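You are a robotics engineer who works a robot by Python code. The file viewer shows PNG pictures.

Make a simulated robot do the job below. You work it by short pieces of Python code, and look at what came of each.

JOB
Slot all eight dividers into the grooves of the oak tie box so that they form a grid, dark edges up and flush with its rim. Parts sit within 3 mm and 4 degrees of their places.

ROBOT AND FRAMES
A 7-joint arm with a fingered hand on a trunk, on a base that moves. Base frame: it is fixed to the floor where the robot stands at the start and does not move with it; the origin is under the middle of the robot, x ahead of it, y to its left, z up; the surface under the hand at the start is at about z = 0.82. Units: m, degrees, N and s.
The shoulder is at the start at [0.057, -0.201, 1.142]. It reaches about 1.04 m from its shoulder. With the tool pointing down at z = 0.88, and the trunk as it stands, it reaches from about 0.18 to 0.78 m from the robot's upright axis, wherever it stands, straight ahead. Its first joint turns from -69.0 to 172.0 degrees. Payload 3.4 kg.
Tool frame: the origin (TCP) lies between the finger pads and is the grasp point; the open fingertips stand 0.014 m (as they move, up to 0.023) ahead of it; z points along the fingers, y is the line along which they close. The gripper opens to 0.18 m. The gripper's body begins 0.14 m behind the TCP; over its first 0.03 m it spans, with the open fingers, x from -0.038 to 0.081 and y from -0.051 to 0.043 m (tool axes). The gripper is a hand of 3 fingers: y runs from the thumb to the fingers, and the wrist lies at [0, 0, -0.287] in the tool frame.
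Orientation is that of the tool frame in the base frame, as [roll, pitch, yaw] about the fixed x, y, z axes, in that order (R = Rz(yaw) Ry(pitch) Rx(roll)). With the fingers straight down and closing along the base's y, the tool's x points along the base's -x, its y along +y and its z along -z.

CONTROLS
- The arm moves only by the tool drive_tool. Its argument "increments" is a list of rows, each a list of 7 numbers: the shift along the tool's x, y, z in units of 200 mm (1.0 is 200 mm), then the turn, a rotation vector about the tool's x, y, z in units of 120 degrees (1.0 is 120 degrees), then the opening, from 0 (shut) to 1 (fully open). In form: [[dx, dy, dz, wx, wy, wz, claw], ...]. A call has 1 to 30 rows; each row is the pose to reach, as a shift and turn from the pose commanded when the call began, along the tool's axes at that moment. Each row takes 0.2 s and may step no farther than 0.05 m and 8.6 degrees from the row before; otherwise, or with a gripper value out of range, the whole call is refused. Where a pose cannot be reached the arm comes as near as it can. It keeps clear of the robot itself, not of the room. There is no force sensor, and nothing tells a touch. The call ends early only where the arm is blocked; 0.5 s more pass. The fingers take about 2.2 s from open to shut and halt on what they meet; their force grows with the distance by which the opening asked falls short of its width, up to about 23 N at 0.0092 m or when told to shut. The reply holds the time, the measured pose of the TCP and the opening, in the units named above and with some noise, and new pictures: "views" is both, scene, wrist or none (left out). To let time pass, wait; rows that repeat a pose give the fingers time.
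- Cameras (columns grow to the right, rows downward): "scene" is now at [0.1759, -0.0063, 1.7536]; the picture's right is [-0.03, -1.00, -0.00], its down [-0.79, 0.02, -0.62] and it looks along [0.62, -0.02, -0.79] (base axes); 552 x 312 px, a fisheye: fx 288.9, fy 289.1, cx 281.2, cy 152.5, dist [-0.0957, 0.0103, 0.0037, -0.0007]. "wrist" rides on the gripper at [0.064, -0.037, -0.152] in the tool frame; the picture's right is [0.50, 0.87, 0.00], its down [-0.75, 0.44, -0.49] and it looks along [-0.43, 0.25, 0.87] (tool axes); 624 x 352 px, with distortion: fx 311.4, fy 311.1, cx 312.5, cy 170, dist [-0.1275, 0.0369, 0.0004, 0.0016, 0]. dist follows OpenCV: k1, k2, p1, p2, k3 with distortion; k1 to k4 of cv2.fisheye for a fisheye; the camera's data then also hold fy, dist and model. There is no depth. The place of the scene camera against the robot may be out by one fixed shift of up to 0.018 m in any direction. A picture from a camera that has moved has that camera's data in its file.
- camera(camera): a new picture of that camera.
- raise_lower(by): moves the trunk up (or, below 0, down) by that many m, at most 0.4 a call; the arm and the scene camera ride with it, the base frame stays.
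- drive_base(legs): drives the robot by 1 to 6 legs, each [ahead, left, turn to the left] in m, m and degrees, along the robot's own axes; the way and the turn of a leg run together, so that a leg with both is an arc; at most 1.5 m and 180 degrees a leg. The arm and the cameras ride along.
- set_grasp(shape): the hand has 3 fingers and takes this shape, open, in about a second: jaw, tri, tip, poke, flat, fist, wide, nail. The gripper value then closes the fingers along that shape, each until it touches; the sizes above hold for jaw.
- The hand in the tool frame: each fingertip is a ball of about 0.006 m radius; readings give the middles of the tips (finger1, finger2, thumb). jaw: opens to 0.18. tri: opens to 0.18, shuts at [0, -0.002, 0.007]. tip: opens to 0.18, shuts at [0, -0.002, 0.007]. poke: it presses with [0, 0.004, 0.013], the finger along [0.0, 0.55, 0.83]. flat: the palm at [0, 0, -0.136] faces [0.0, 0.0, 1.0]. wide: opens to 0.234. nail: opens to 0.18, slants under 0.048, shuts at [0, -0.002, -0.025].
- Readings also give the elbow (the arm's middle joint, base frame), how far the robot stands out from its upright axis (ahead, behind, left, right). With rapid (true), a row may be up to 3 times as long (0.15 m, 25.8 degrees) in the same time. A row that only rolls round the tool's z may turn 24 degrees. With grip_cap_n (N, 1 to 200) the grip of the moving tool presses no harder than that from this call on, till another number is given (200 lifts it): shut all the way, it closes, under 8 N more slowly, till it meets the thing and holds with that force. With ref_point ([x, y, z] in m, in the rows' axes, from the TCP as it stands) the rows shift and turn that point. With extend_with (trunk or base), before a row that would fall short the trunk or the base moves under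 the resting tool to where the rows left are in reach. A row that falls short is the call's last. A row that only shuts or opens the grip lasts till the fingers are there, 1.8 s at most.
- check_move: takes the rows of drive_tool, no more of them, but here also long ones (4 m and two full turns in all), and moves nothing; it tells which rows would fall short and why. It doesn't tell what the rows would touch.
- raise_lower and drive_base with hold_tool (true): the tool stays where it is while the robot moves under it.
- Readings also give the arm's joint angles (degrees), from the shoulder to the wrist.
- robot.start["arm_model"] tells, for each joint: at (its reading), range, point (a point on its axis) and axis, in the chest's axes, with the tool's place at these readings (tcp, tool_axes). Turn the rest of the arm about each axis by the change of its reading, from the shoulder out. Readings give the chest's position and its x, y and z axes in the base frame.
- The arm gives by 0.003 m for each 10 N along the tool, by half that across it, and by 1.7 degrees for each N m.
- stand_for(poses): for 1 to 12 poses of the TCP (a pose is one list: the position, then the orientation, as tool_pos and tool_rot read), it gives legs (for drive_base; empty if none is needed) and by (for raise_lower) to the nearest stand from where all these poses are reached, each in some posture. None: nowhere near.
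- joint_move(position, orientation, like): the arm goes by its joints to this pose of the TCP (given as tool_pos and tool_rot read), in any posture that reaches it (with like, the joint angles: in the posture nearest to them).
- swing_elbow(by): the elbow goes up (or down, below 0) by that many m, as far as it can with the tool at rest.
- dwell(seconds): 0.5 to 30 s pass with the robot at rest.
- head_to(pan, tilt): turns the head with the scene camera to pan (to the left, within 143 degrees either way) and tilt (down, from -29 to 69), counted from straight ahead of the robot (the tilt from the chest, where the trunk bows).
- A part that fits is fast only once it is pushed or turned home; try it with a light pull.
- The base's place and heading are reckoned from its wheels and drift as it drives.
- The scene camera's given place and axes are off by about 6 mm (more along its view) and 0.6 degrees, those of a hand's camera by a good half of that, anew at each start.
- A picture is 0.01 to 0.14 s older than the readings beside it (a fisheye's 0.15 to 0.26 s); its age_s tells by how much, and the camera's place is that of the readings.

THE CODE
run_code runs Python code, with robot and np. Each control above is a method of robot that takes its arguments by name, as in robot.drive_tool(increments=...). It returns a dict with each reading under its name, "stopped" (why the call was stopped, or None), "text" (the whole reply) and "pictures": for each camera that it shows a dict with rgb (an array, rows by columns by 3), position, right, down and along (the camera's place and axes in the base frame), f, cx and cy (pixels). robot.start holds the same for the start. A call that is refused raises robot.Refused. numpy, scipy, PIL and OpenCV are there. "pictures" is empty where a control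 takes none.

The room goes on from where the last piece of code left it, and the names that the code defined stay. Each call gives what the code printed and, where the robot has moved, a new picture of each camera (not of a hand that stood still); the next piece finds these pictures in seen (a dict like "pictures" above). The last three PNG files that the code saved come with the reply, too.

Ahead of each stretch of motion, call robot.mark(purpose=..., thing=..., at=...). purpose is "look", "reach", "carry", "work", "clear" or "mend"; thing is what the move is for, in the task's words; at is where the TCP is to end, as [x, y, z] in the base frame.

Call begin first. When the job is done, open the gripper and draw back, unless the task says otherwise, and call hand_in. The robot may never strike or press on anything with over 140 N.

Request:
begin()

```text
The code runs in /workdir/runs/start0.
time_s: 0.0
tool_pos: [0.3559, 0.0653, 1.1565]
tool_rot: [179.9, -0.2, -180.0]
finger_gap: 0.1799
shape: jaw
fingertips: [[0.083, 0.0479, 0.0071], [-0.0833, 0.0483, 0.0075], [-0.0003, -0.0956, 0.007]]
joint angles: [115.1, 11.6, -54.3, 115.0, 125.7, -115.0, 27.3]
elbow: [0.4107, -0.255, 1.2764]
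trunk travel left (down, up): [-0.25, 0.292]
robot x, y, heading: [-0.0014, -0.0004, 0.1]
stands out: [0.5, 0.255, 0.238, 0.333]
chest position: [0.0413, -0.0031, 1.1438]
chest axes: [[0.9919, 0.0003, -0.127], [0.0, 1.0, 0.0022], [0.127, -0.0022, 0.9919]]
head pan, tilt: [-1.6, 51.6]
at 0 s; pictures: scene, wrist
```

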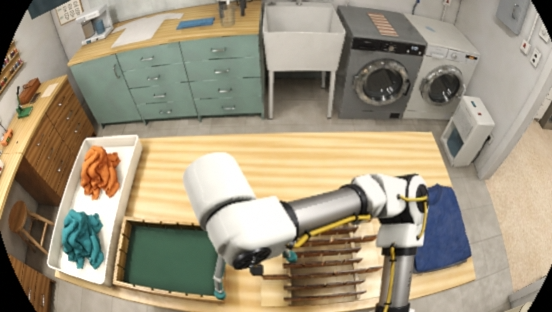

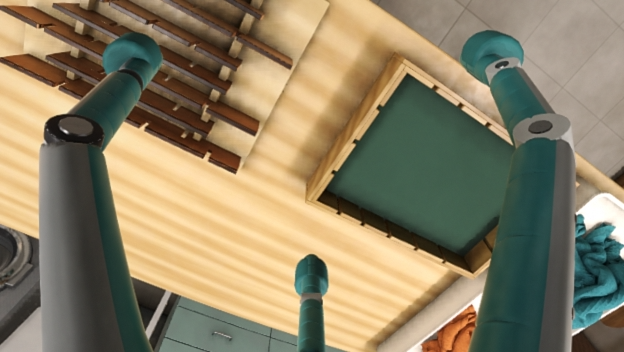

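```python
import cv2, pprint
from PIL import Image
s=robot.start
for k,v in s.items():
    if k!='pictures': print(k, ':', v)
for k,p in s['pictures'].items():
    print(k, {a:b for a,b in p.items() if a!='rgb'})
def save(p,name,scale=3,crop=None):
    im=p['rgb'] if isinstance(p,dict) else p
    if crop: im=im[crop[1]:crop[3],crop[0]:crop[2]]
    im=cv2.resize(im,None,fx=scale,fy=scale,interpolation=cv2.INTER_CUBIC)
    Image.fromarray(im).save(name)
save(s['pictures']['scene'],'s0.png',3)
save(s['pictures']['wrist'],'w0.png',3)
```

```text
stopped : None
text : time_s: 0.0
tool_pos: [0.3559, 0.0653, 1.1565]
tool_rot: [179.9, -0.2, -180.0]
finger_gap: 0.1799
shape: jaw
fingertips: [[0.083, 0.0479, 0.0071], [-0.0833, 0.0483, 0.0075], [-0.0003, -0.0956, 0.007]]
joint angles: [115.1, 11.6, -54.3, 115.0, 125.7, -115.0, 27.3]
elbow: [0.4107, -0.255, 1.2764]
trunk travel left (down, up): [-0.25, 0.292]
robot x, y, heading: [-0.0014, -0.0004, 0.1]
stands out: [0.5, 0.255, 0.238, 0.333]
chest position: [0.0413, -0.0031, 1.1438]
chest axes: [[0.9919, 0.0003, -0.127], [0.0, 1.0, 0.0022], [0.127, -0.0022, 0.9919]]
head pan, tilt: [-1.6, 51.6]
time_s : 0.0
tool_pos : [0.3559, 0.0653, 1.1565]
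tool_rot : [179.9, -0.2, -180.0]
finger_gap : 0.1799
shape : jaw
fingertips : [[0.083, 0.0479, 0.0071], [-0.0833, 0.0483, 0.0075], [-0.0003, -0.0956, 0.007]]
joint angles : [115.1, 11.6, -54.3, 115.0, 125.7, -115.0, 27.3]
elbow : [0.4107, -0.255, 1.2764]
trunk travel left (down, up) : [-0.25, 0.292]
robot x, y, heading : [-0.0014, -0.0004, 0.1]
stands out : [0.5, 0.255, 0.238, 0.333]
chest position : [0.0413, -0.0031, 1.1438]
chest axes : [[0.9919, 0.0003, -0.127], [0.0, 1.0, 0.0022], [0.127, -0.0022, 0.9919]]
head pan, tilt : [-1.6, 51.6]
arm_model : {'at': [115.14, 11.62, -54.26, 114.97, 125.73, -115.04, 27.29], 'range': [[-66.0, 170.0], [-23.0, 147.0], [-147.0, 147.0], [2.0, 144.0], [-164.0, 164.0], [-115.0, 115.0], [-172.0, 172.0]], 'point': [[0.016, -0.1236, 0.0005], [0.016, -0.1985, 0.0007], [0.1182, -0.2217, 0.0491], [0.3533, -0.2502, 0.1812], [0.3247, -0.1536, 0.2428], [0.2707, 0.0717, 0.3381], [0.2778, 0.0715, 0.2836]], 'axis': [[-0.0003, -1.0, 0.0022], [0.4279, -0.0021, -0.9038], [0.8852, -0.2008, 0.4195], [-0.4538, -0.5706, 0.6845], [-0.4661, 0.8067, 0.3634], [0.8815, 0.4583, 0.1133], [0.1292, -0.0034, -0.9916]], 'slides': [False, False, False, False, False, False, False], 'tcp': [0.3078, 0.0707, 0.0533], 'tool_axes': [[-0.9916, 0.0002, -0.1292], [0.0007, 1.0, -0.0034], [0.1292, -0.0034, -0.9916]]}
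scene {'position': array([ 0.1759, -0.0063,  1.7536]), 'right': array([-0.0277, -0.9996, -0.0021]), 'down': array([-0.7856,  0.0231, -0.6183]), 'along': array([ 0.6181, -0.0155, -0.7859]), 'f': 288.9, 'cx': 281.2, 'cy': 152.5, 'fy': 289.1, 'dist': array([-0.0957,  0.0103,  0.0037, -0.0007]), 'model': 'fisheye', 'age_s': 0.201}
wrist {'position': array([0.2933, 0.0287, 1.308 ]), 'right': array([-0.499 ,  0.8665,  0.0029]), 'down': array([0.7552, 0.4333, 0.4919]), 'along': array([ 0.4251,  0.2476, -0.8706]), 'f': 311.4, 'cx': 312.5, 'cy': 170.0, 'fy': 311.1, 'dist': array([-0.1275,  0.0369,  0.0004,  0.0016,  0.    ]), 'model': 'radial', 'age_s': 0.036}
at 0 s; pictures: s0.png, w0.png
```

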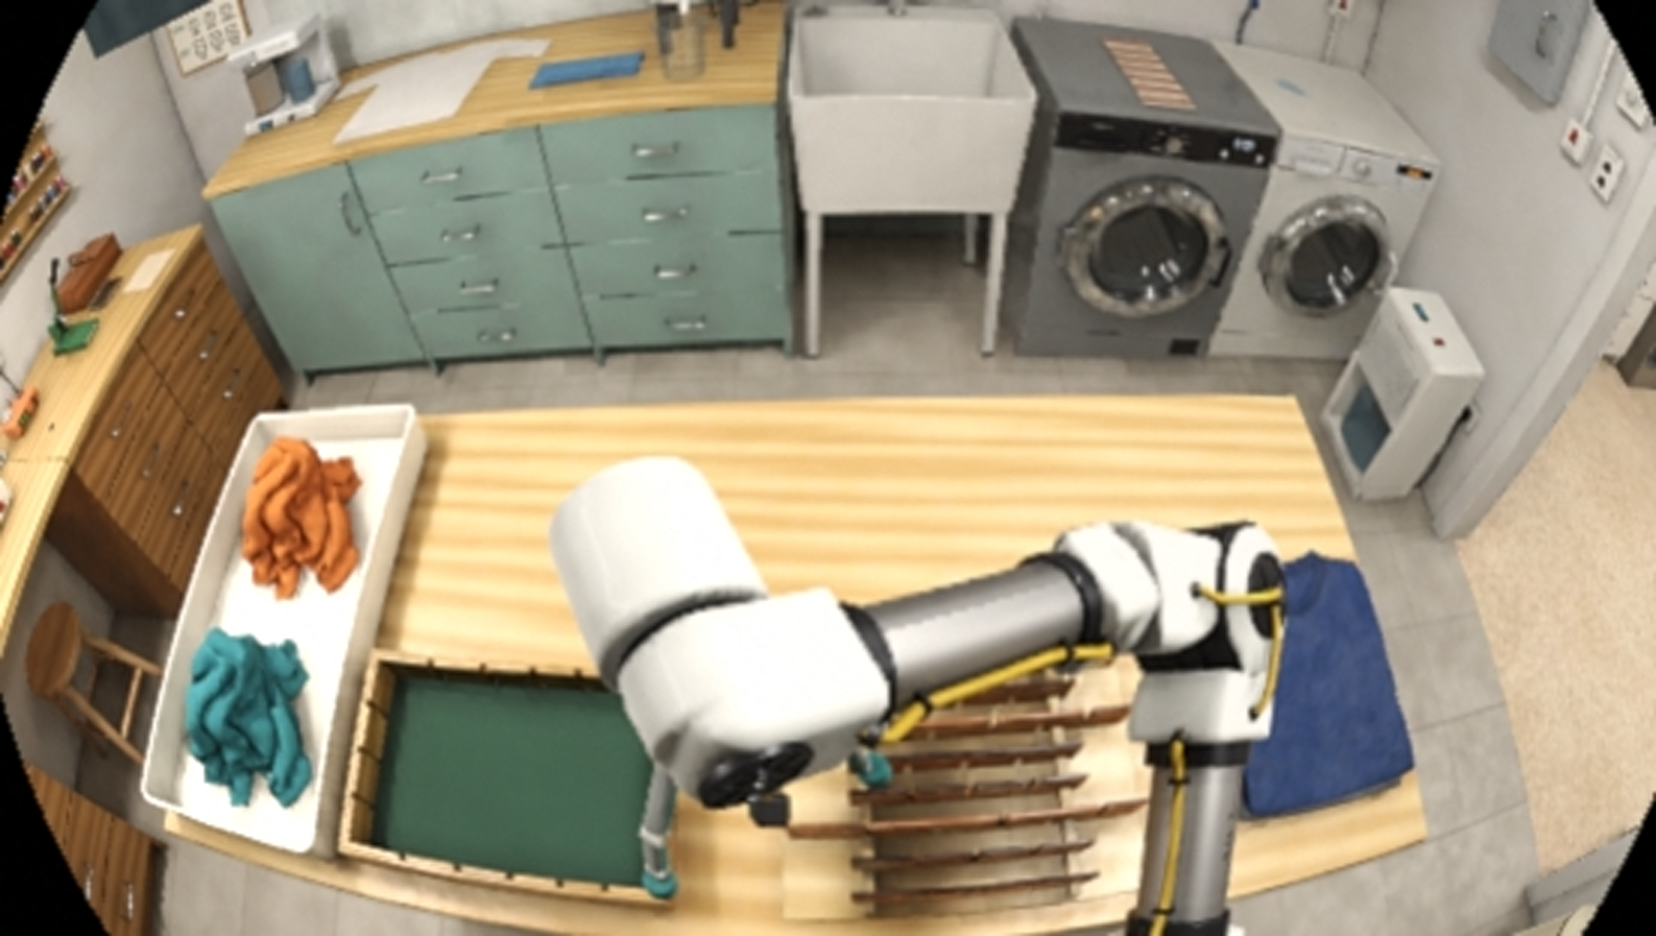

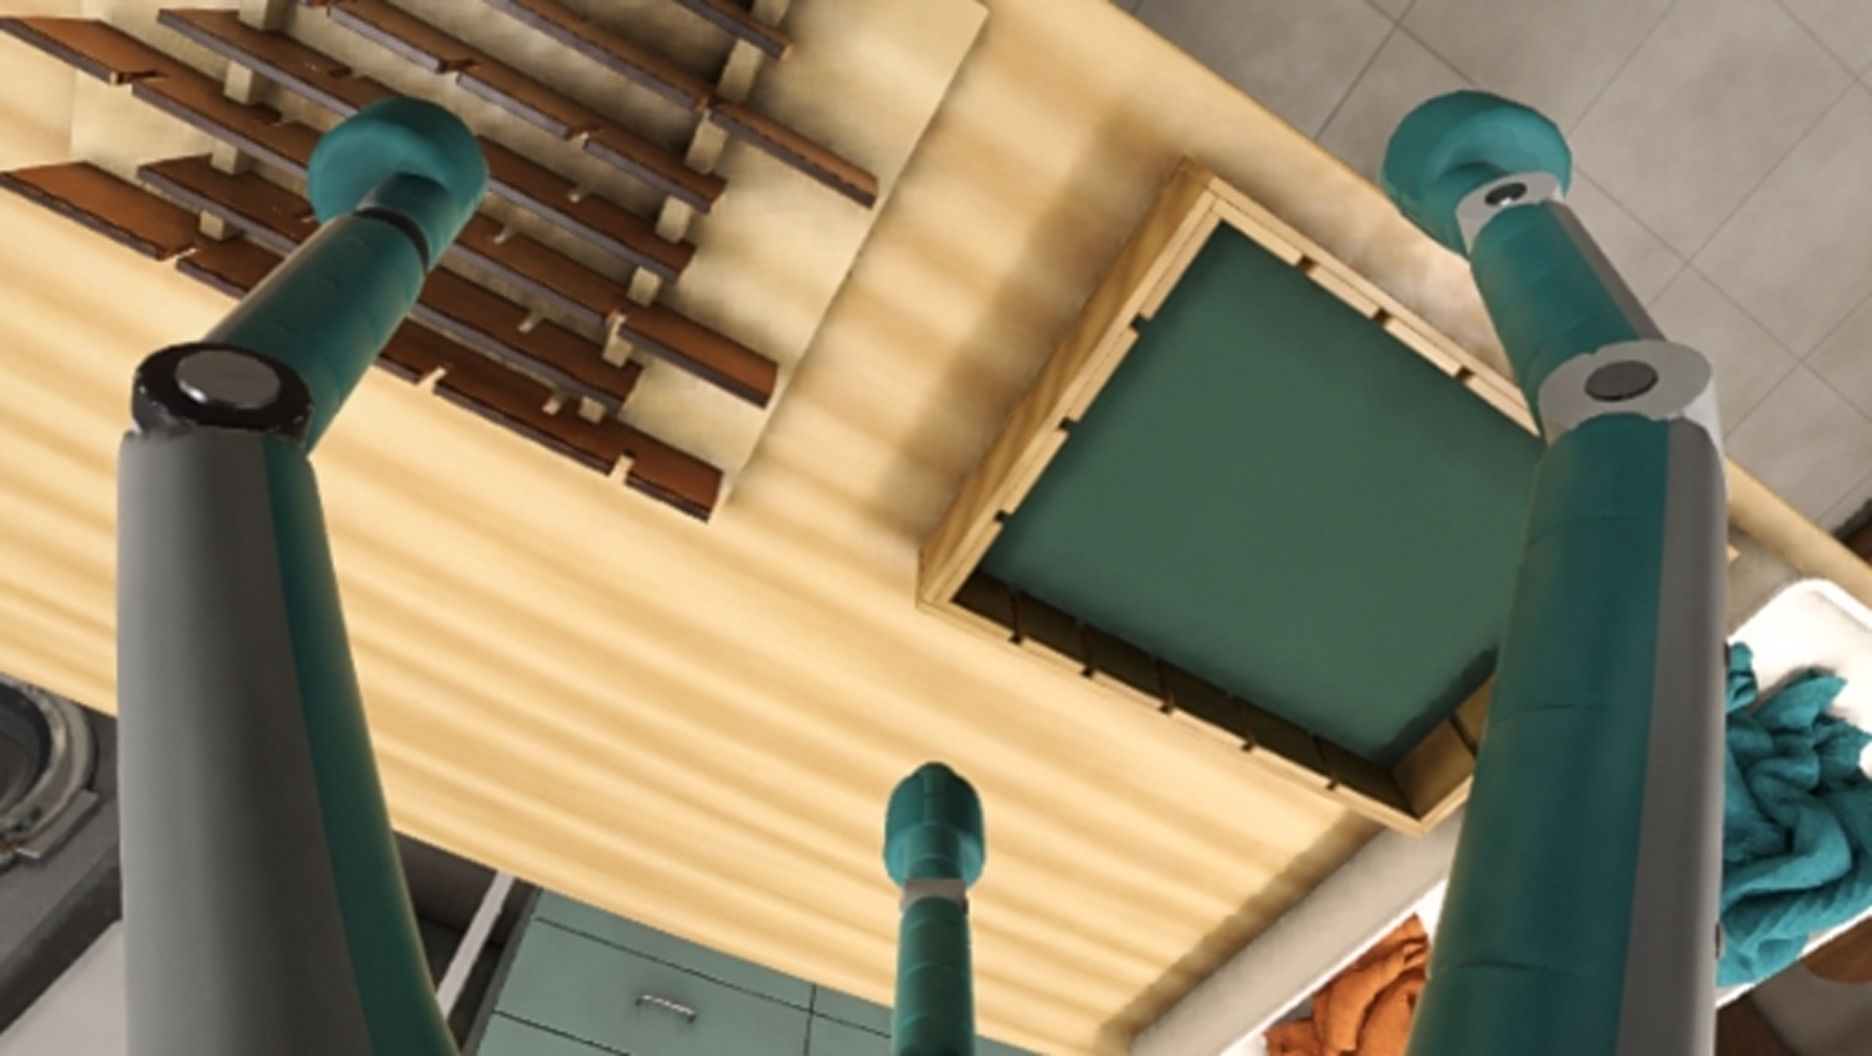

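```python
from scipy.spatial.transform import Rotation as Rot
def camR(p): 
    R=np.array([p['right'],p['down'],p['along']],float)
    u,_,vt=np.linalg.svd(R); return u@vt
def proj(p,P):
    P=np.asarray(P,float); sh=P.shape[:-1]
    X=(P.reshape(-1,3)-np.asarray(p['position']))@camR(p).T
    z=np.maximum(X[:,2],1e-6)
    x=X[:,0]/z;y=X[:,1]/z
    d=p['dist']
    if p['model']=='fisheye':
        r=np.hypot(x,y)+1e-12; th=np.arctan(r)
        td=th*(1+d[0]*th**2+d[1]*th**4+d[2]*th**6+d[3]*th**8)
        xd=x*td/r; yd=y*td/r
    else:
        r2=x*x+y*y; k=1+d[0]*r2+d[1]*r2**2+d[4]*r2**3
        xd=x*k+2*d[2]*x*y+d[3]*(r2+2*x*x); yd=y*k+d[2]*(r2+2*y*y)+2*d[3]*x*y
    return np.stack([p['f']*xd+p['cx'],p['fy']*yd+p['cy']],-1).reshape(*sh,2)
def ray(p,uv):
    uv=np.asarray(uv,float).reshape(-1,1,2)
    K=np.array([[p['f'],0,p['cx']],[0,p['fy'],p['cy']],[0,0,1.]])
    if p['model']=='fisheye': n=cv2.fisheye.undistortPoints(uv,K,np.array(p['dist'],float))
    else: n=cv2.undistortPointsIter(uv,K,np.array(p['dist'],float),None,None,(3,100,1e-10))
    n=n.reshape(-1,2); d=np.c_[n,np.ones(len(n))]@camR(p)
    return d/np.linalg.norm(d,axis=1,keepdims=True)
def onz(p,uv,z):
    d=ray(p,uv); o=np.asarray(p['position']); return o+d*((z-o[2])/d[:,2])[:,None]
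def tri(obs):
    A=np.zeros((3,3));b=np.zeros(3)
    for p,uv in obs:
        d=ray(p,uv)[0];M=np.eye(3)-np.outer(d,d);A+=M;b+=M@np.asarray(p['position'])
    X=np.linalg.solve(A,b); return X,[np.round(proj(p,X)-np.array(uv),2) for p,uv in obs]
def ortho(p,z,xr,yr,res=0.0005,grid=0.05):
    xs=np.arange(xr[1],xr[0],-res); ys=np.arange(yr[1],yr[0],-res)
    X,Y=np.meshgrid(xs,ys,indexing='ij')
    uv=proj(p,np.stack([X,Y,np.full_like(X,z)],-1)).astype(np.float32)
    im=cv2.remap(p['rgb'],uv[...,0],uv[...,1],cv2.INTER_CUBIC)
    im=np.ascontiguousarray(im)
    if grid:
        for x in np.arange(np.ceil(xr[0]/grid)*grid,xr[1],grid):
            r=int(round((xr[1]-x)/res)); cv2.line(im,(0,r),(12,r),(255,0,0),1); cv2.putText(im,'%.2f'%x,(14,r+4),0,0.45,(255,0,0),1)
        for y in np.arange(np.ceil(yr[0]/grid)*grid,yr[1],grid):
            c=int(round((yr[1]-y)/res)); cv2.line(im,(c,0),(c,12),(255,0,0),1); cv2.putText(im,'%.2f'%y,(c-18,26),0,0.45,(255,0,0),1)
    return im
def snap(cam,n=6):
    ps=[robot.camera(camera=cam) for i in range(n)]
    p=dict(ps[-1]['pictures'][cam])
    p['rgb']=np.mean([q['pictures'][cam]['rgb'].astype(float) for q in ps],0).round().astype(np.uint8)
    for k in ['position','right','down','along']:
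        p[k]=np.mean([q['pictures'][cam][k] for q in ps],0)
    p['r']=ps[-1]
    return p,ps
S0,ps=snap('scene'); print(ps[-1]['text']); print([q['pictures']['scene']['position'] for q in ps])
W0,ps=snap('wrist'); print([(q['pictures']['wrist']['position'],q['pictures']['wrist']['along']) for q in ps])
Image.fromarray(ortho(S0,0.88,(0.15,0.65),(-0.45,0.55),0.0006)).save('a.png')
Image.fromarray(ortho(W0,0.88,(0.15,0.65),(-0.45,0.55),0.0006)).save('b.png')
```

```text
taken
[array([ 0.1759, -0.0063,  1.7536]), array([ 0.1759, -0.0063,  1.7536]), array([ 0.1759, -0.0063,  1.7536]), array([ 0.1759, -0.0063,  1.7536]), array([ 0.1759, -0.0063,  1.7536]), array([ 0.1759, -0.0063,  1.7536])]
[(array([0.2933, 0.0287, 1.308 ]), array([ 0.4251,  0.2476, -0.8706])), (array([0.2933, 0.0287, 1.308 ]), array([ 0.4251,  0.2476, -0.8706])), (array([0.2933, 0.0287, 1.308 ]), array([ 0.4251,  0.2476, -0.8706])), (array([0.2933, 0.0287, 1.308 ]), array([ 0.4251,  0.2476, -0.8706])), (array([0.2933, 0.0287, 1.308 ]), array([ 0.4251,  0.2476, -0.8706])), (array([0.2933, 0.0287, 1.308 ]), array([ 0.4251,  0.2476, -0.8706]))]
at 0 s; pictures: a.png, b.png
```

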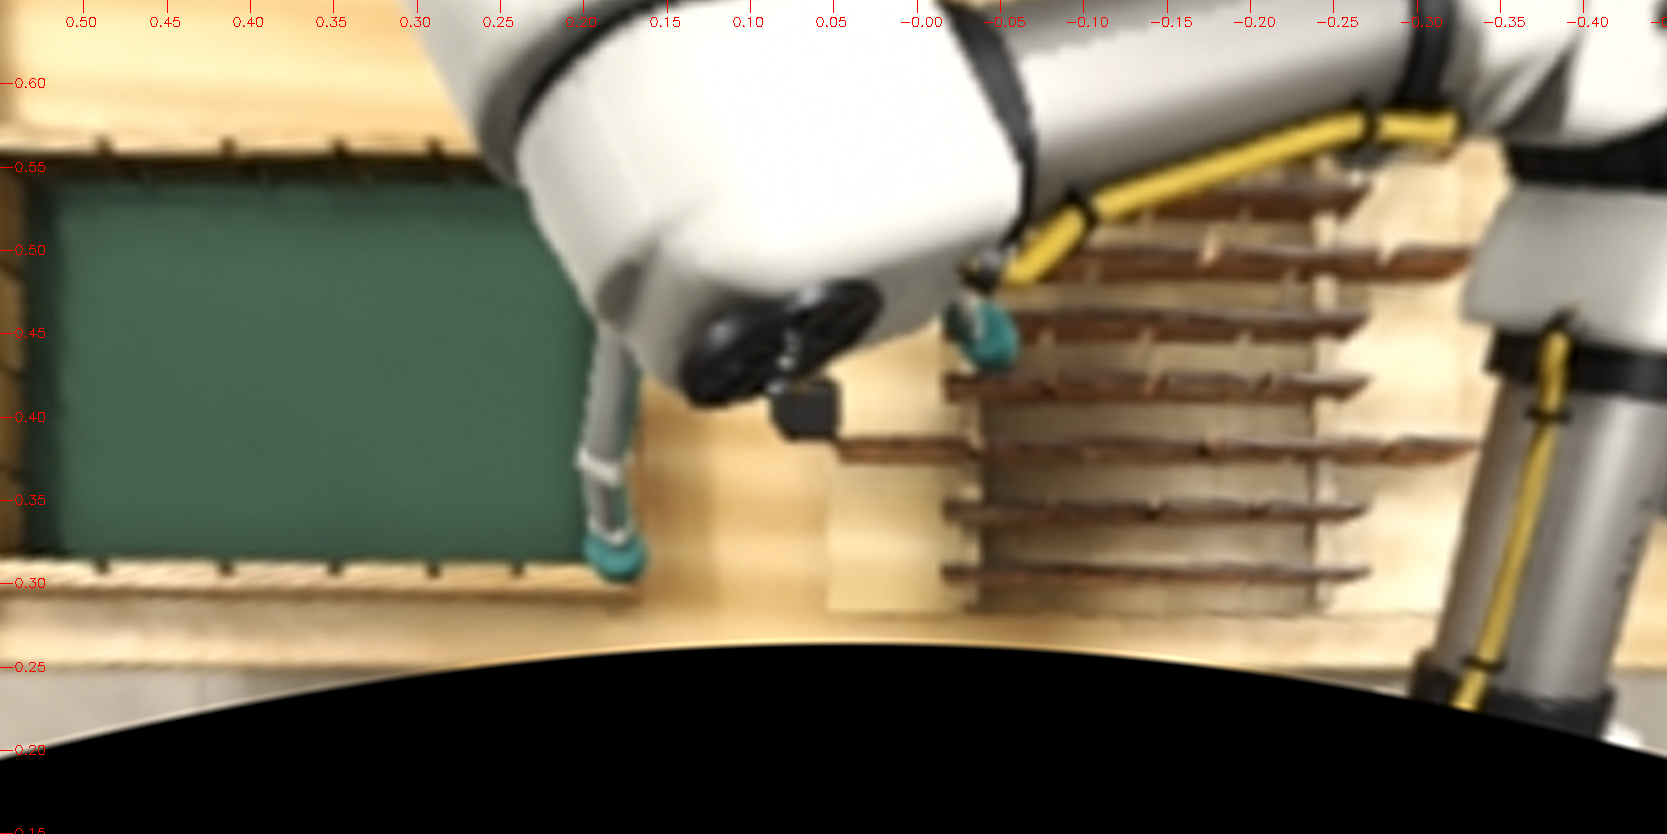

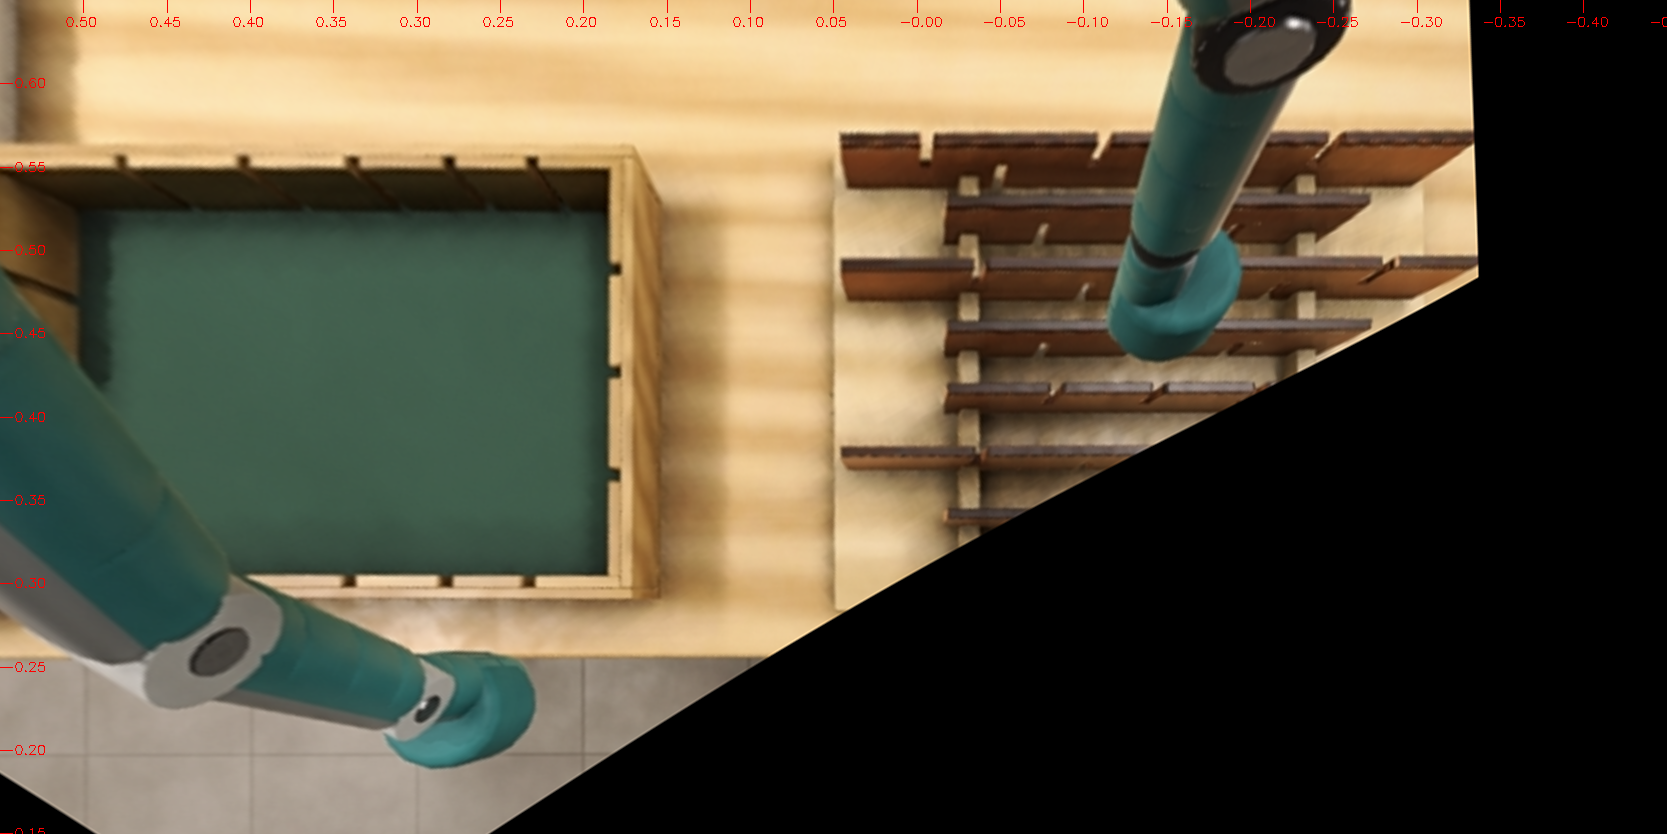

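```python
def Rdown(yaw):  # tool pointing down, tool_rot=[180,0,yaw]
    return Rot.from_euler('xyz',[180,0,yaw],degrees=True).as_matrix()
for yw in (180,90,-90,0): print(yw, np.round(Rdown(yw).T,2).tolist())
poses=[[0.427,0.478,0.87,180,0,180],[0.427,0.478,0.98,180,0,180],[0.489,0.367,0.87,180,0,90],[0.489,0.367,0.87,180,0,-90],[0.30,-0.145,0.87,180,0,90],[0.30,-0.145,0.98,180,0,-90],[0.57,-0.145,0.98,180,0,-90],[0.427,0.478,0.87,180,0,0]]
print(robot.stand_for(poses=poses)['text'])
cur_p=np.array(s['tool_pos']); cur_R=Rot.from_euler('xyz',s['tool_rot'],degrees=True).as_matrix()
def row(p0,R0,p,R,g):
    return list(R0.T@(np.array(p)-p0)/0.2)+list(np.degrees(Rot.from_matrix(R0.T@R).as_rotvec())/120)+[g]
for ps_ in poses:
    r=robot.check_move(increments=[row(cur_p,cur_R,ps_[:3],Rdown(ps_[5]),1)])
    print(ps_, r['text'])
save(W0,'a.png',5,(0,0,330,190))
save(S0,'b.png',10,(255,215,400,312))
```

```text
180 [[-1.0, 0.0, 0.0], [0.0, 1.0, 0.0], [0.0, 0.0, -1.0]]
90 [[0.0, 1.0, 0.0], [1.0, -0.0, 0.0], [0.0, -0.0, -1.0]]
-90 [[0.0, -1.0, 0.0], [-1.0, -0.0, 0.0], [-0.0, -0.0, -1.0]]
0 [[1.0, 0.0, 0.0], [0.0, -1.0, 0.0], [0.0, -0.0, -1.0]]
legs: [[0.0, 0.225, 0.0]]
by: 0.0
[0.427, 0.478, 0.87, 180, 0, 180] would fall short: row 1 (row 1: joint 2 at its end (1 is at the shoulder); short by 0.159 m and 0.0 degrees; no clear posture reaches the last pose from here; it does with the base 0.0 m ahead and 0.2 to the left; it does with the tool turned by [30.0, 0.0, 0.0] degrees about the base axes; with extend_with the robot looks for a place from which the rows are in reach)
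fingertips at the last pose, as now bent (base frame): [[0.345, 0.527, 0.862], [0.511, 0.527, 0.863], [0.428, 0.383, 0.863]]
[0.427, 0.478, 0.98, 180, 0, 180] would fall short: row 1 (row 1: joint 2 at its end (1 is at the shoulder); short by 0.146 m and 0.0 degrees; no clear posture reaches the last pose from here; it does with the base 0.141 m ahead and 0.141 to the left; it does with the tool turned by [30.0, 0.0, 0.0] degrees about the base axes; with extend_with the robot looks for a place from which the rows are in reach)
fingertips at the last pose, as now bent (base frame): [[0.345, 0.527, 0.972], [0.511, 0.527, 0.973], [0.428, 0.383, 0.973]]
[0.489, 0.367, 0.87, 180, 0, 90] would fall short: row 1 (row 1: joint 2 at its end (1 is at the shoulder); short by 0.04 m and 8.0 degrees; no clear posture reaches the last pose from here; it does with the base 0.071 m ahead and 0.071 to the left; it does with the tool turned by [15.0, 0.0, 0.0] degrees about the base axes; with extend_with the robot looks for a place from which the rows are in reach)
fingertips at the last pose, as now bent (base frame): [[0.538, 0.451, 0.863], [0.538, 0.285, 0.863], [0.394, 0.368, 0.863]]
[0.489, 0.367, 0.87, 180, 0, -90] would fall short: row 1 (row 1: joint 2 at its end (1 is at the shoulder); short by 0.04 m and 8.0 degrees; no clear posture reaches the last pose from here; it does with the base 0.071 m ahead and 0.071 to the left; it does with the tool turned by [15.0, 0.0, 0.0] degrees about the base axes; with extend_with the robot looks for a place from which the rows are in reach)
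fingertips at the last pose, as now bent (base frame): [[0.442, 0.285, 0.863], [0.442, 0.451, 0.863], [0.586, 0.368, 0.864]]
[0.3, -0.145, 0.87, 180, 0, 90] would fall short: row 1 (row 1: joint 1, 4 at its end (1 is at the shoulder); short by 0.151 m and 38.0 degrees; another posture of the arm reaches the last pose; with extend_with the robot looks for a place from which the rows are in reach)
fingertips at the last pose, as now bent (base frame): [[0.349, -0.061, 0.864], [0.349, -0.227, 0.864], [0.205, -0.144, 0.863]]
[0.3, -0.145, 0.98, 180, 0, -90] would fall short: row 1 (row 1: joint 4 at its end (1 is at the shoulder); short by 0.092 m and 30.0 degrees; another posture of the arm reaches the last pose; with extend_with the robot looks for a place from which the rows are in reach)
fingertips at the last pose, as now bent (base frame): [[0.252, -0.227, 0.974], [0.252, -0.061, 0.973], [0.396, -0.144, 0.974]]
[0.57, -0.145, 0.98, 180, 0, -90] every row is in reach
fingertips at the last pose, as now bent (base frame): [[0.522, -0.227, 0.974], [0.522, -0.061, 0.974], [0.666, -0.144, 0.975]]
[0.427, 0.478, 0.87, 180, 0, 0] would fall short: row 1 (row 1: joint 2 at its end (1 is at the shoulder); short by 0.159 m and 56.0 degrees; no clear posture reaches the last pose from here; it does with the base 0.0 m ahead and 0.2 to the left; it does with the tool turned by [30.0, 0.0, 0.0] degrees about the base axes; with extend_with the robot looks for a place from which the rows are in reach)
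fingertips at the last pose, as now bent (base frame): [[0.511, 0.431, 0.863], [0.345, 0.431, 0.863], [0.428, 0.575, 0.863]]
at 0 s; pictures: scene, wrist, a.png, b.png
```

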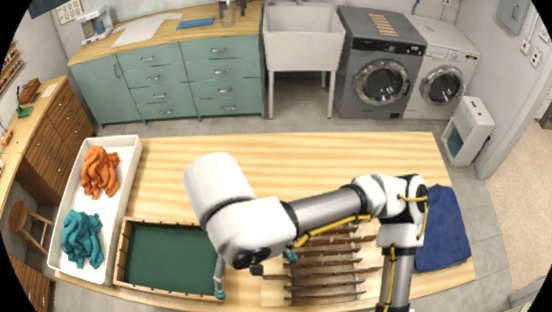

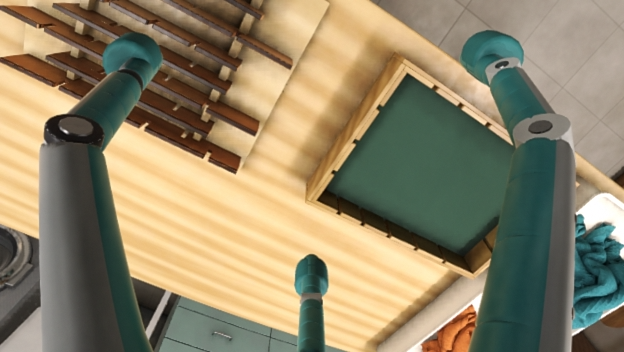

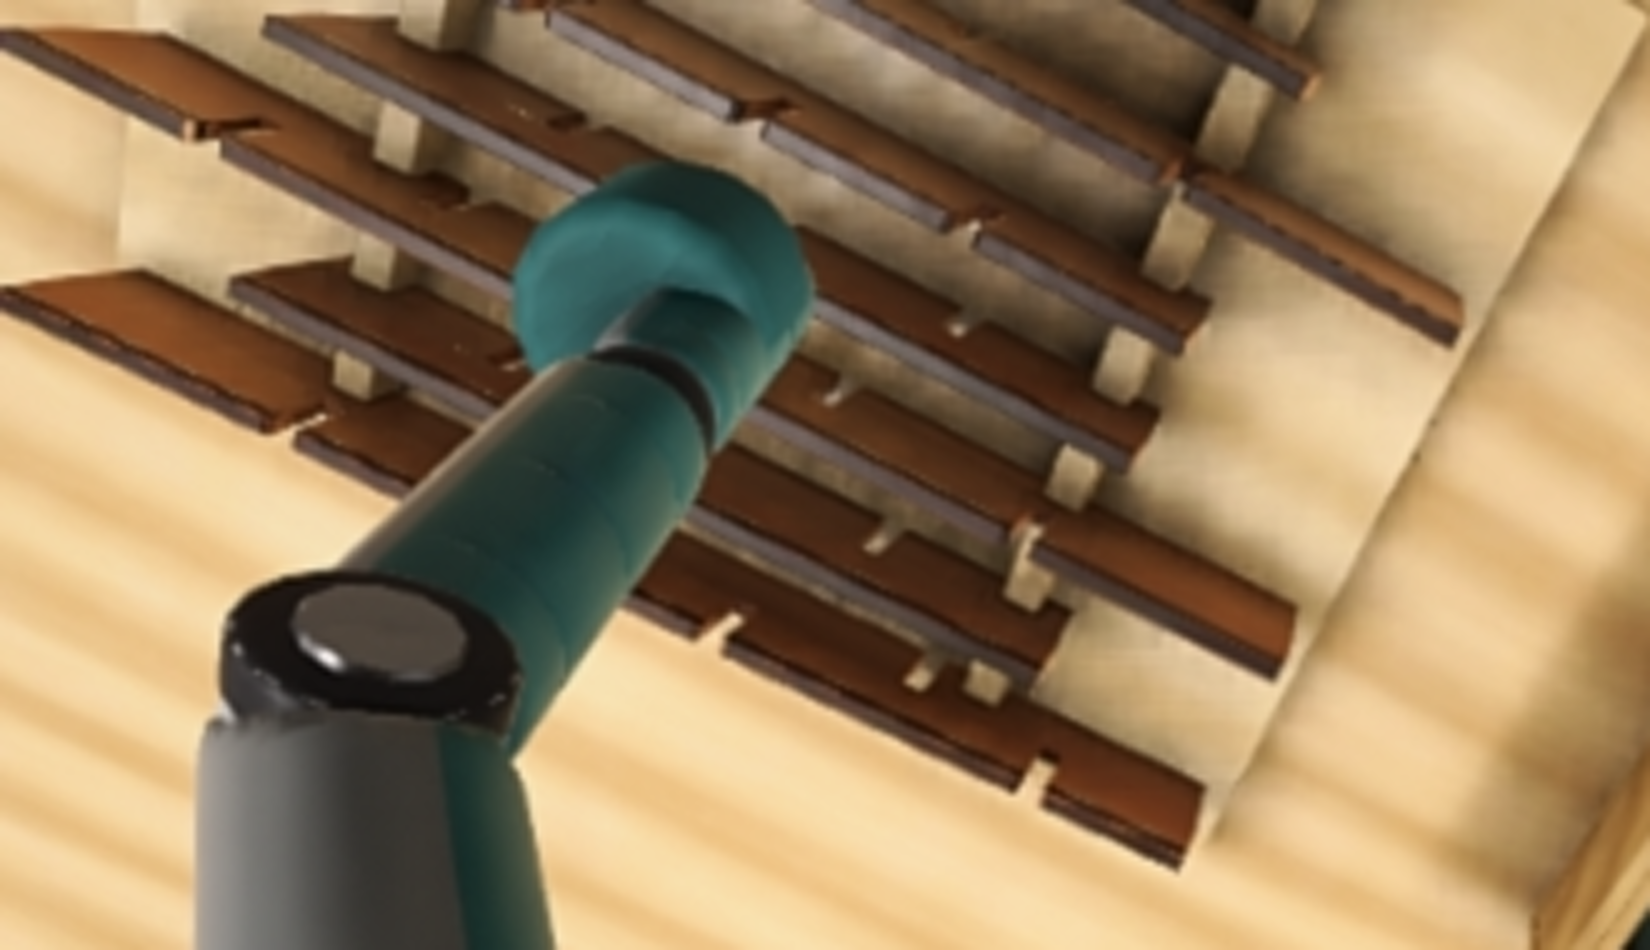

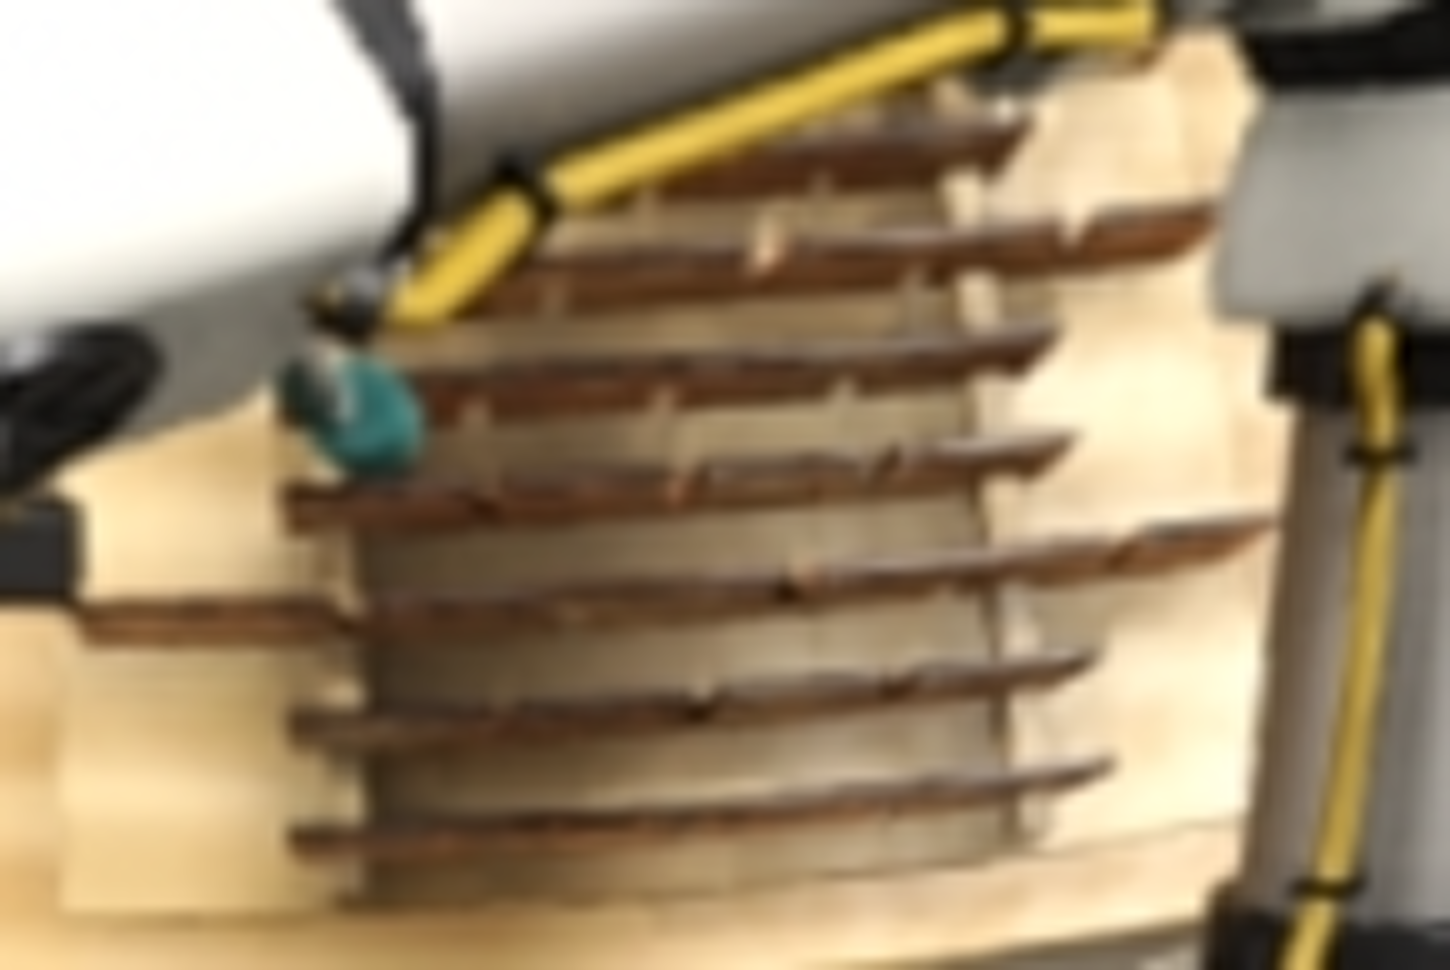

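```python
AM=s['arm_model']
def fk(q,r=s):
    Rr=np.eye(3);t=np.zeros(3)
    pts=[]
    for i in range(7):
        a=np.array(AM['axis'][i]);a=a/np.linalg.norm(a);pt=np.array(AM['point'][i])
        Ri=Rot.from_rotvec(a*np.radians(q[i]-AM['at'][i])).as_matrix()
        pts.append(Rr@pt+t)
        t=Rr@(pt-Ri@pt)+t; Rr=Rr@Ri
    C=np.array(r['chest axes']).T; c=np.array(r['chest position'])
    return C@(Rr@np.array(AM['tcp'])+t)+c, C@Rr@np.array(AM['tool_axes']).T, [C@p+c for p in pts]
print(fk(AM['at']))
for dy in (0.2,0.25,0.3,0.35):
    print('dy',dy)
    for ps_ in [[0.427,0.478,0.87,180],[0.427,0.478,0.98,180],[0.427,0.231,0.87,180],[0.489,0.367,0.87,90],[0.365,0.367,0.87,90],[0.30,-0.145,0.87,90],[0.30,-0.145,0.98,90],[0.57,-0.145,0.98,90],[0.57,-0.145,0.98,-90],[0.57,-0.145,0.87,-90],[0.417,-0.145,0.87,90]]:
        p=np.array(ps_[:3])-[0,dy,0]
        up=p.copy();up[2]=max(p[2],1.0)
        r=robot.check_move(increments=[row(cur_p,cur_R,up,Rdown(ps_[3]),1),row(cur_p,cur_R,p,Rdown(ps_[3]),1)])
        print('  ',ps_, r['text'].split('\n')[0][:200])
```

```text
(array([0.35337592, 0.06757508, 1.15773321]), array([[-9.99976440e-01,  2.62530000e-04,  2.22028000e-03],
       [ 1.86760000e-04,  1.00000769e+00, -1.17972000e-03],
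       [-2.21984000e-03, -1.26136000e-03, -9.99983920e-01]]), [array([ 0.0572339 , -0.1266963 ,  1.14199203]), array([ 0.0572593 , -0.20159674,  1.14202563]), array([ 0.16477828, -0.22487256,  1.17700315]), array([ 0.41475067, -0.25359265,  1.27811274]), array([ 0.39420553, -0.15713675,  1.3430585 ]), array([0.35274603, 0.06793739, 1.44494023]), array([0.35286702, 0.06785942, 1.38997954])])
dy 0.2
   [0.427, 0.478, 0.87, 180] every row is in reach
   [0.427, 0.478, 0.98, 180] every row is in reach
   [0.427, 0.231, 0.87, 180] every row is in reach
   [0.489, 0.367, 0.87, 90] every row is in reach
   [0.365, 0.367, 0.87, 90] every row is in reach
   [0.3, -0.145, 0.87, 90] would fall short: row 1, 2 (row 1: joint 1, 4 at its end (1 is at the shoulder); short by 0.172 m and 35.0 degrees; another posture of the arm reaches the last pose; with extend_with the robot looks f
   [0.3, -0.145, 0.98, 90] would fall short: row 1, 2 (row 1: joint 1, 4 at its end (1 is at the shoulder); short by 0.172 m and 35.0 degrees; another posture of the arm reaches the last pose; with extend_with the robot looks f
   [0.57, -0.145, 0.98, 90] every row is in reach
   [0.57, -0.145, 0.98, -90] every row is in reach
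   [0.57, -0.145, 0.87, -90] every row is in reach
   [0.417, -0.145, 0.87, 90] every row is in reach
dy 0.25
   [0.427, 0.478, 0.87, 180] every row is in reach
   [0.427, 0.478, 0.98, 180] every row is in reach
   [0.427, 0.231, 0.87, 180] every row is in reach
   [0.489, 0.367, 0.87, 90] every row is in reach
   [0.365, 0.367, 0.87, 90] every row is in reach
   [0.3, -0.145, 0.87, 90] would fall short: row 1, 2 (row 1: joint 4 at its end (1 is at the shoulder); short by 0.201 m and 37.0 degrees; another posture of the arm reaches the last pose; with extend_with the robot looks for 
   [0.3, -0.145, 0.98, 90] would fall short: row 1, 2 (row 1: joint 4 at its end (1 is at the shoulder); short by 0.201 m and 37.0 degrees; another posture of the arm reaches the last pose; with extend_with the robot looks for 
   [0.57, -0.145, 0.98, 90] every row is in reach
   [0.57, -0.145, 0.98, -90] every row is in reach
   [0.57, -0.145, 0.87, -90] every row is in reach
   [0.417, -0.145, 0.87, 90] every row is in reach
dy 0.3
   [0.427, 0.478, 0.87, 180] every row is in reach
   [0.427, 0.478, 0.98, 180] every row is in reach
   [0.427, 0.231, 0.87, 180] every row is in reach
   [0.489, 0.367, 0.87, 90] every row is in reach
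   [0.365, 0.367, 0.87, 90] every row is in reach
   [0.3, -0.145, 0.87, 90] would fall short: row 1, 2 (row 1: joint 4, 6 at its end (1 is at the shoulder); short by 0.194 m and 33.0 degrees; another posture of the arm reaches the last pose; with extend_with the robot looks f
   [0.3, -0.145, 0.98, 90] would fall short: row 1 (row 1: joint 4, 6 at its end (1 is at the shoulder); short by 0.194 m and 33.0 degrees; another posture of the arm reaches the last pose; with extend_with the robot looks for 
   [0.57, -0.145, 0.98, 90] every row is in reach
   [0.57, -0.145, 0.98, -90] every row is in reach
   [0.57, -0.145, 0.87, -90] every row is in reach
   [0.417, -0.145, 0.87, 90] every row is in reach
dy 0.35
   [0.427, 0.478, 0.87, 180] every row is in reach
   [0.427, 0.478, 0.98, 180] every row is in reach
   [0.427, 0.231, 0.87, 180] every row is in reach
   [0.489, 0.367, 0.87, 90] every row is in reach
   [0.365, 0.367, 0.87, 90] every row is in reach
   [0.3, -0.145, 0.87, 90] every row is in reach
   [0.3, -0.145, 0.98, 90] every row is in reach
   [0.57, -0.145, 0.98, 90] every row is in reach
   [0.57, -0.145, 0.98, -90] every row is in reach
   [0.57, -0.145, 0.87, -90] every row is in reach
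   [0.417, -0.145, 0.87, 90] every row is in reach
at 0 s; pictures: scene, wrist
```

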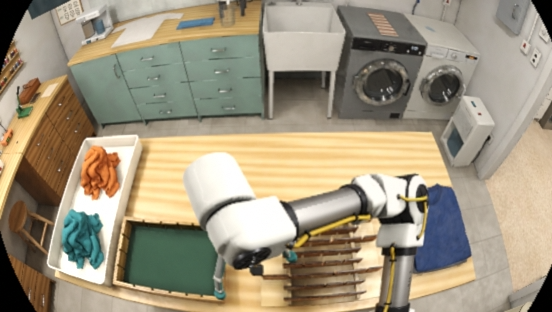

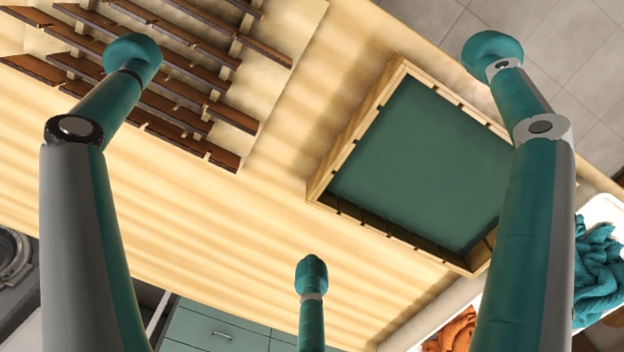

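```python
def seq_rows(p0,R0,way):
    return [row(p0,R0,p,Rdown(y),0.1) for p,y in way]
def cyc(px,place,yp,yq,off):
    o=np.array(off)
    mid=(np.array([px,-0.145,1.0])+np.array([*place,1.0]))/2
    w=[([px,-0.145,1.0],yp),([px,-0.145,0.87],yp),([px,-0.145,0.98],yp),(mid,(yp+yq)/2),([*place,0.98],yq),([*place,0.87],yq),([*place,0.98],yq)]
    return [(np.array(p)-o,y) for p,y in w]
for off in [(0,0.33,0),(0,0.36,0),(0,0.40,0),(-0.04,0.33,0),(-0.04,0.36,0),(-0.06,0.3,0)]:
    print(off)
    for px,pl,yp,yq in [(0.417,(0.427,0.404),90,180),(0.34,(0.427,0.281),90,180),(0.378,(0.365,0.367),90,90),(0.493,(0.427,0.367),90,90),(0.57,(0.489,0.367),90,270),(0.57,(0.489,0.367),-90,90),(0.303,(0.427,0.478),90,180),(0.303,(0.427,0.231),90,180)]:
        way=cyc(px,pl,yp,yq,off)
        if yp==-90: way=[(np.array([0.45,0,1.05]),90),(np.array([0.5,-0.2,1.05]),0)]+way
        try:
            r=robot.check_move(increments=seq_rows(cur_p,cur_R,way)); t=r['text'].split('\n')[0][:120]
        except Exception as e: t=str(e)
        if 'every' not in t: print('   ',px,pl,yp,yq,t)
print({k:v for k,v in r.items() if k!='pictures'})
```

```text
(0, 0.33, 0)
    0.303 (0.427, 0.478) 90 180 would fall short: row 4, 5, 6, 7 (row 4: joint 4 at its end (1 is at the shoulder); short by 0.239 m and 34.0 degrees; a
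(0, 0.36, 0)
    0.303 (0.427, 0.478) 90 180 would fall short: row 4, 5, 6, 7 (row 4: joint 4 at its end (1 is at the shoulder); short by 0.182 m and 25.0 degrees; a
(0, 0.4, 0)
    0.378 (0.365, 0.367) 90 90 would fall short: row 5 (row 5: joint 4 at its end (1 is at the shoulder); short by 0.222 m and 0.0 degrees; another pos
    0.303 (0.427, 0.478) 90 180 would fall short: row 4, 5 (row 4: joint 4 at its end (1 is at the shoulder); short by 0.103 m and 15.0 degrees; another
(-0.04, 0.33, 0)
(-0.04, 0.36, 0)
(-0.06, 0.3, 0)
{'stopped': None, 'text': 'every row is in reach\nfingertips at the last pose, as now bent (base frame): [[0.404, -0.02, 0.974], [0.57, -0.02, 0.974], [0.487, -0.164, 0.974]]', 'every row is in reach': '', 'fingertips at the last pose, as now bent (base frame)': [[0.404, -0.02, 0.974], [0.57, -0.02, 0.974], [0.487, -0.164, 0.974]]}
at 0 s; pictures: scene, wrist
```

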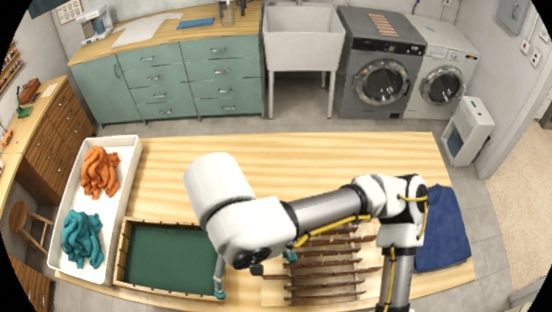

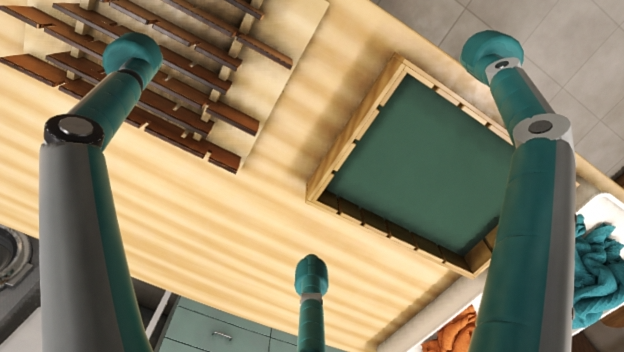

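```python
robot.mark(purpose="reach",thing="dividers and tie box (stand within reach of both)",at=[0.296,0.385,1.157])
r=robot.drive_base(legs=[[-0.06,0.32,0]])
print(r['text'])
S1,_=snap('scene'); W1,_=snap('wrist')
Image.fromarray(ortho(S1,0.88,(0.2,0.65),(-0.4,0.62),0.0006)).save('a.png')
Image.fromarray(ortho(W1,0.88,(0.2,0.65),(-0.4,0.62),0.0006)).save('b.png')
```

```text
time_s: 2.7
tool_pos: [0.296, 0.3798, 1.1567]
tool_rot: [179.9, -0.1, -179.7]
finger_gap: 0.1799
shape: jaw
fingertips: [[0.083, 0.0479, 0.0071], [-0.0833, 0.0483, 0.0075], [-0.0003, -0.0956, 0.007]]
joint angles: [115.1, 11.6, -54.2, 114.9, 125.8, -115.1, 27.2]
elbow: [0.3564, 0.0612, 1.2751]
trunk travel left (down, up): [-0.25, 0.292]
robot x, y, heading: [-0.0601, 0.3145, 0.2]
stands out: [0.5, 0.258, 0.245, 0.333]
chest position: [-0.0207, 0.31, 1.1434]
chest axes: [[0.9919, 0.0055, -0.127], [-0.0053, 1.0, 0.0021], [0.127, -0.0014, 0.9919]]
head pan, tilt: [-1.6, 51.6]
at 3 s; pictures: scene, wrist, a.png, b.png
```

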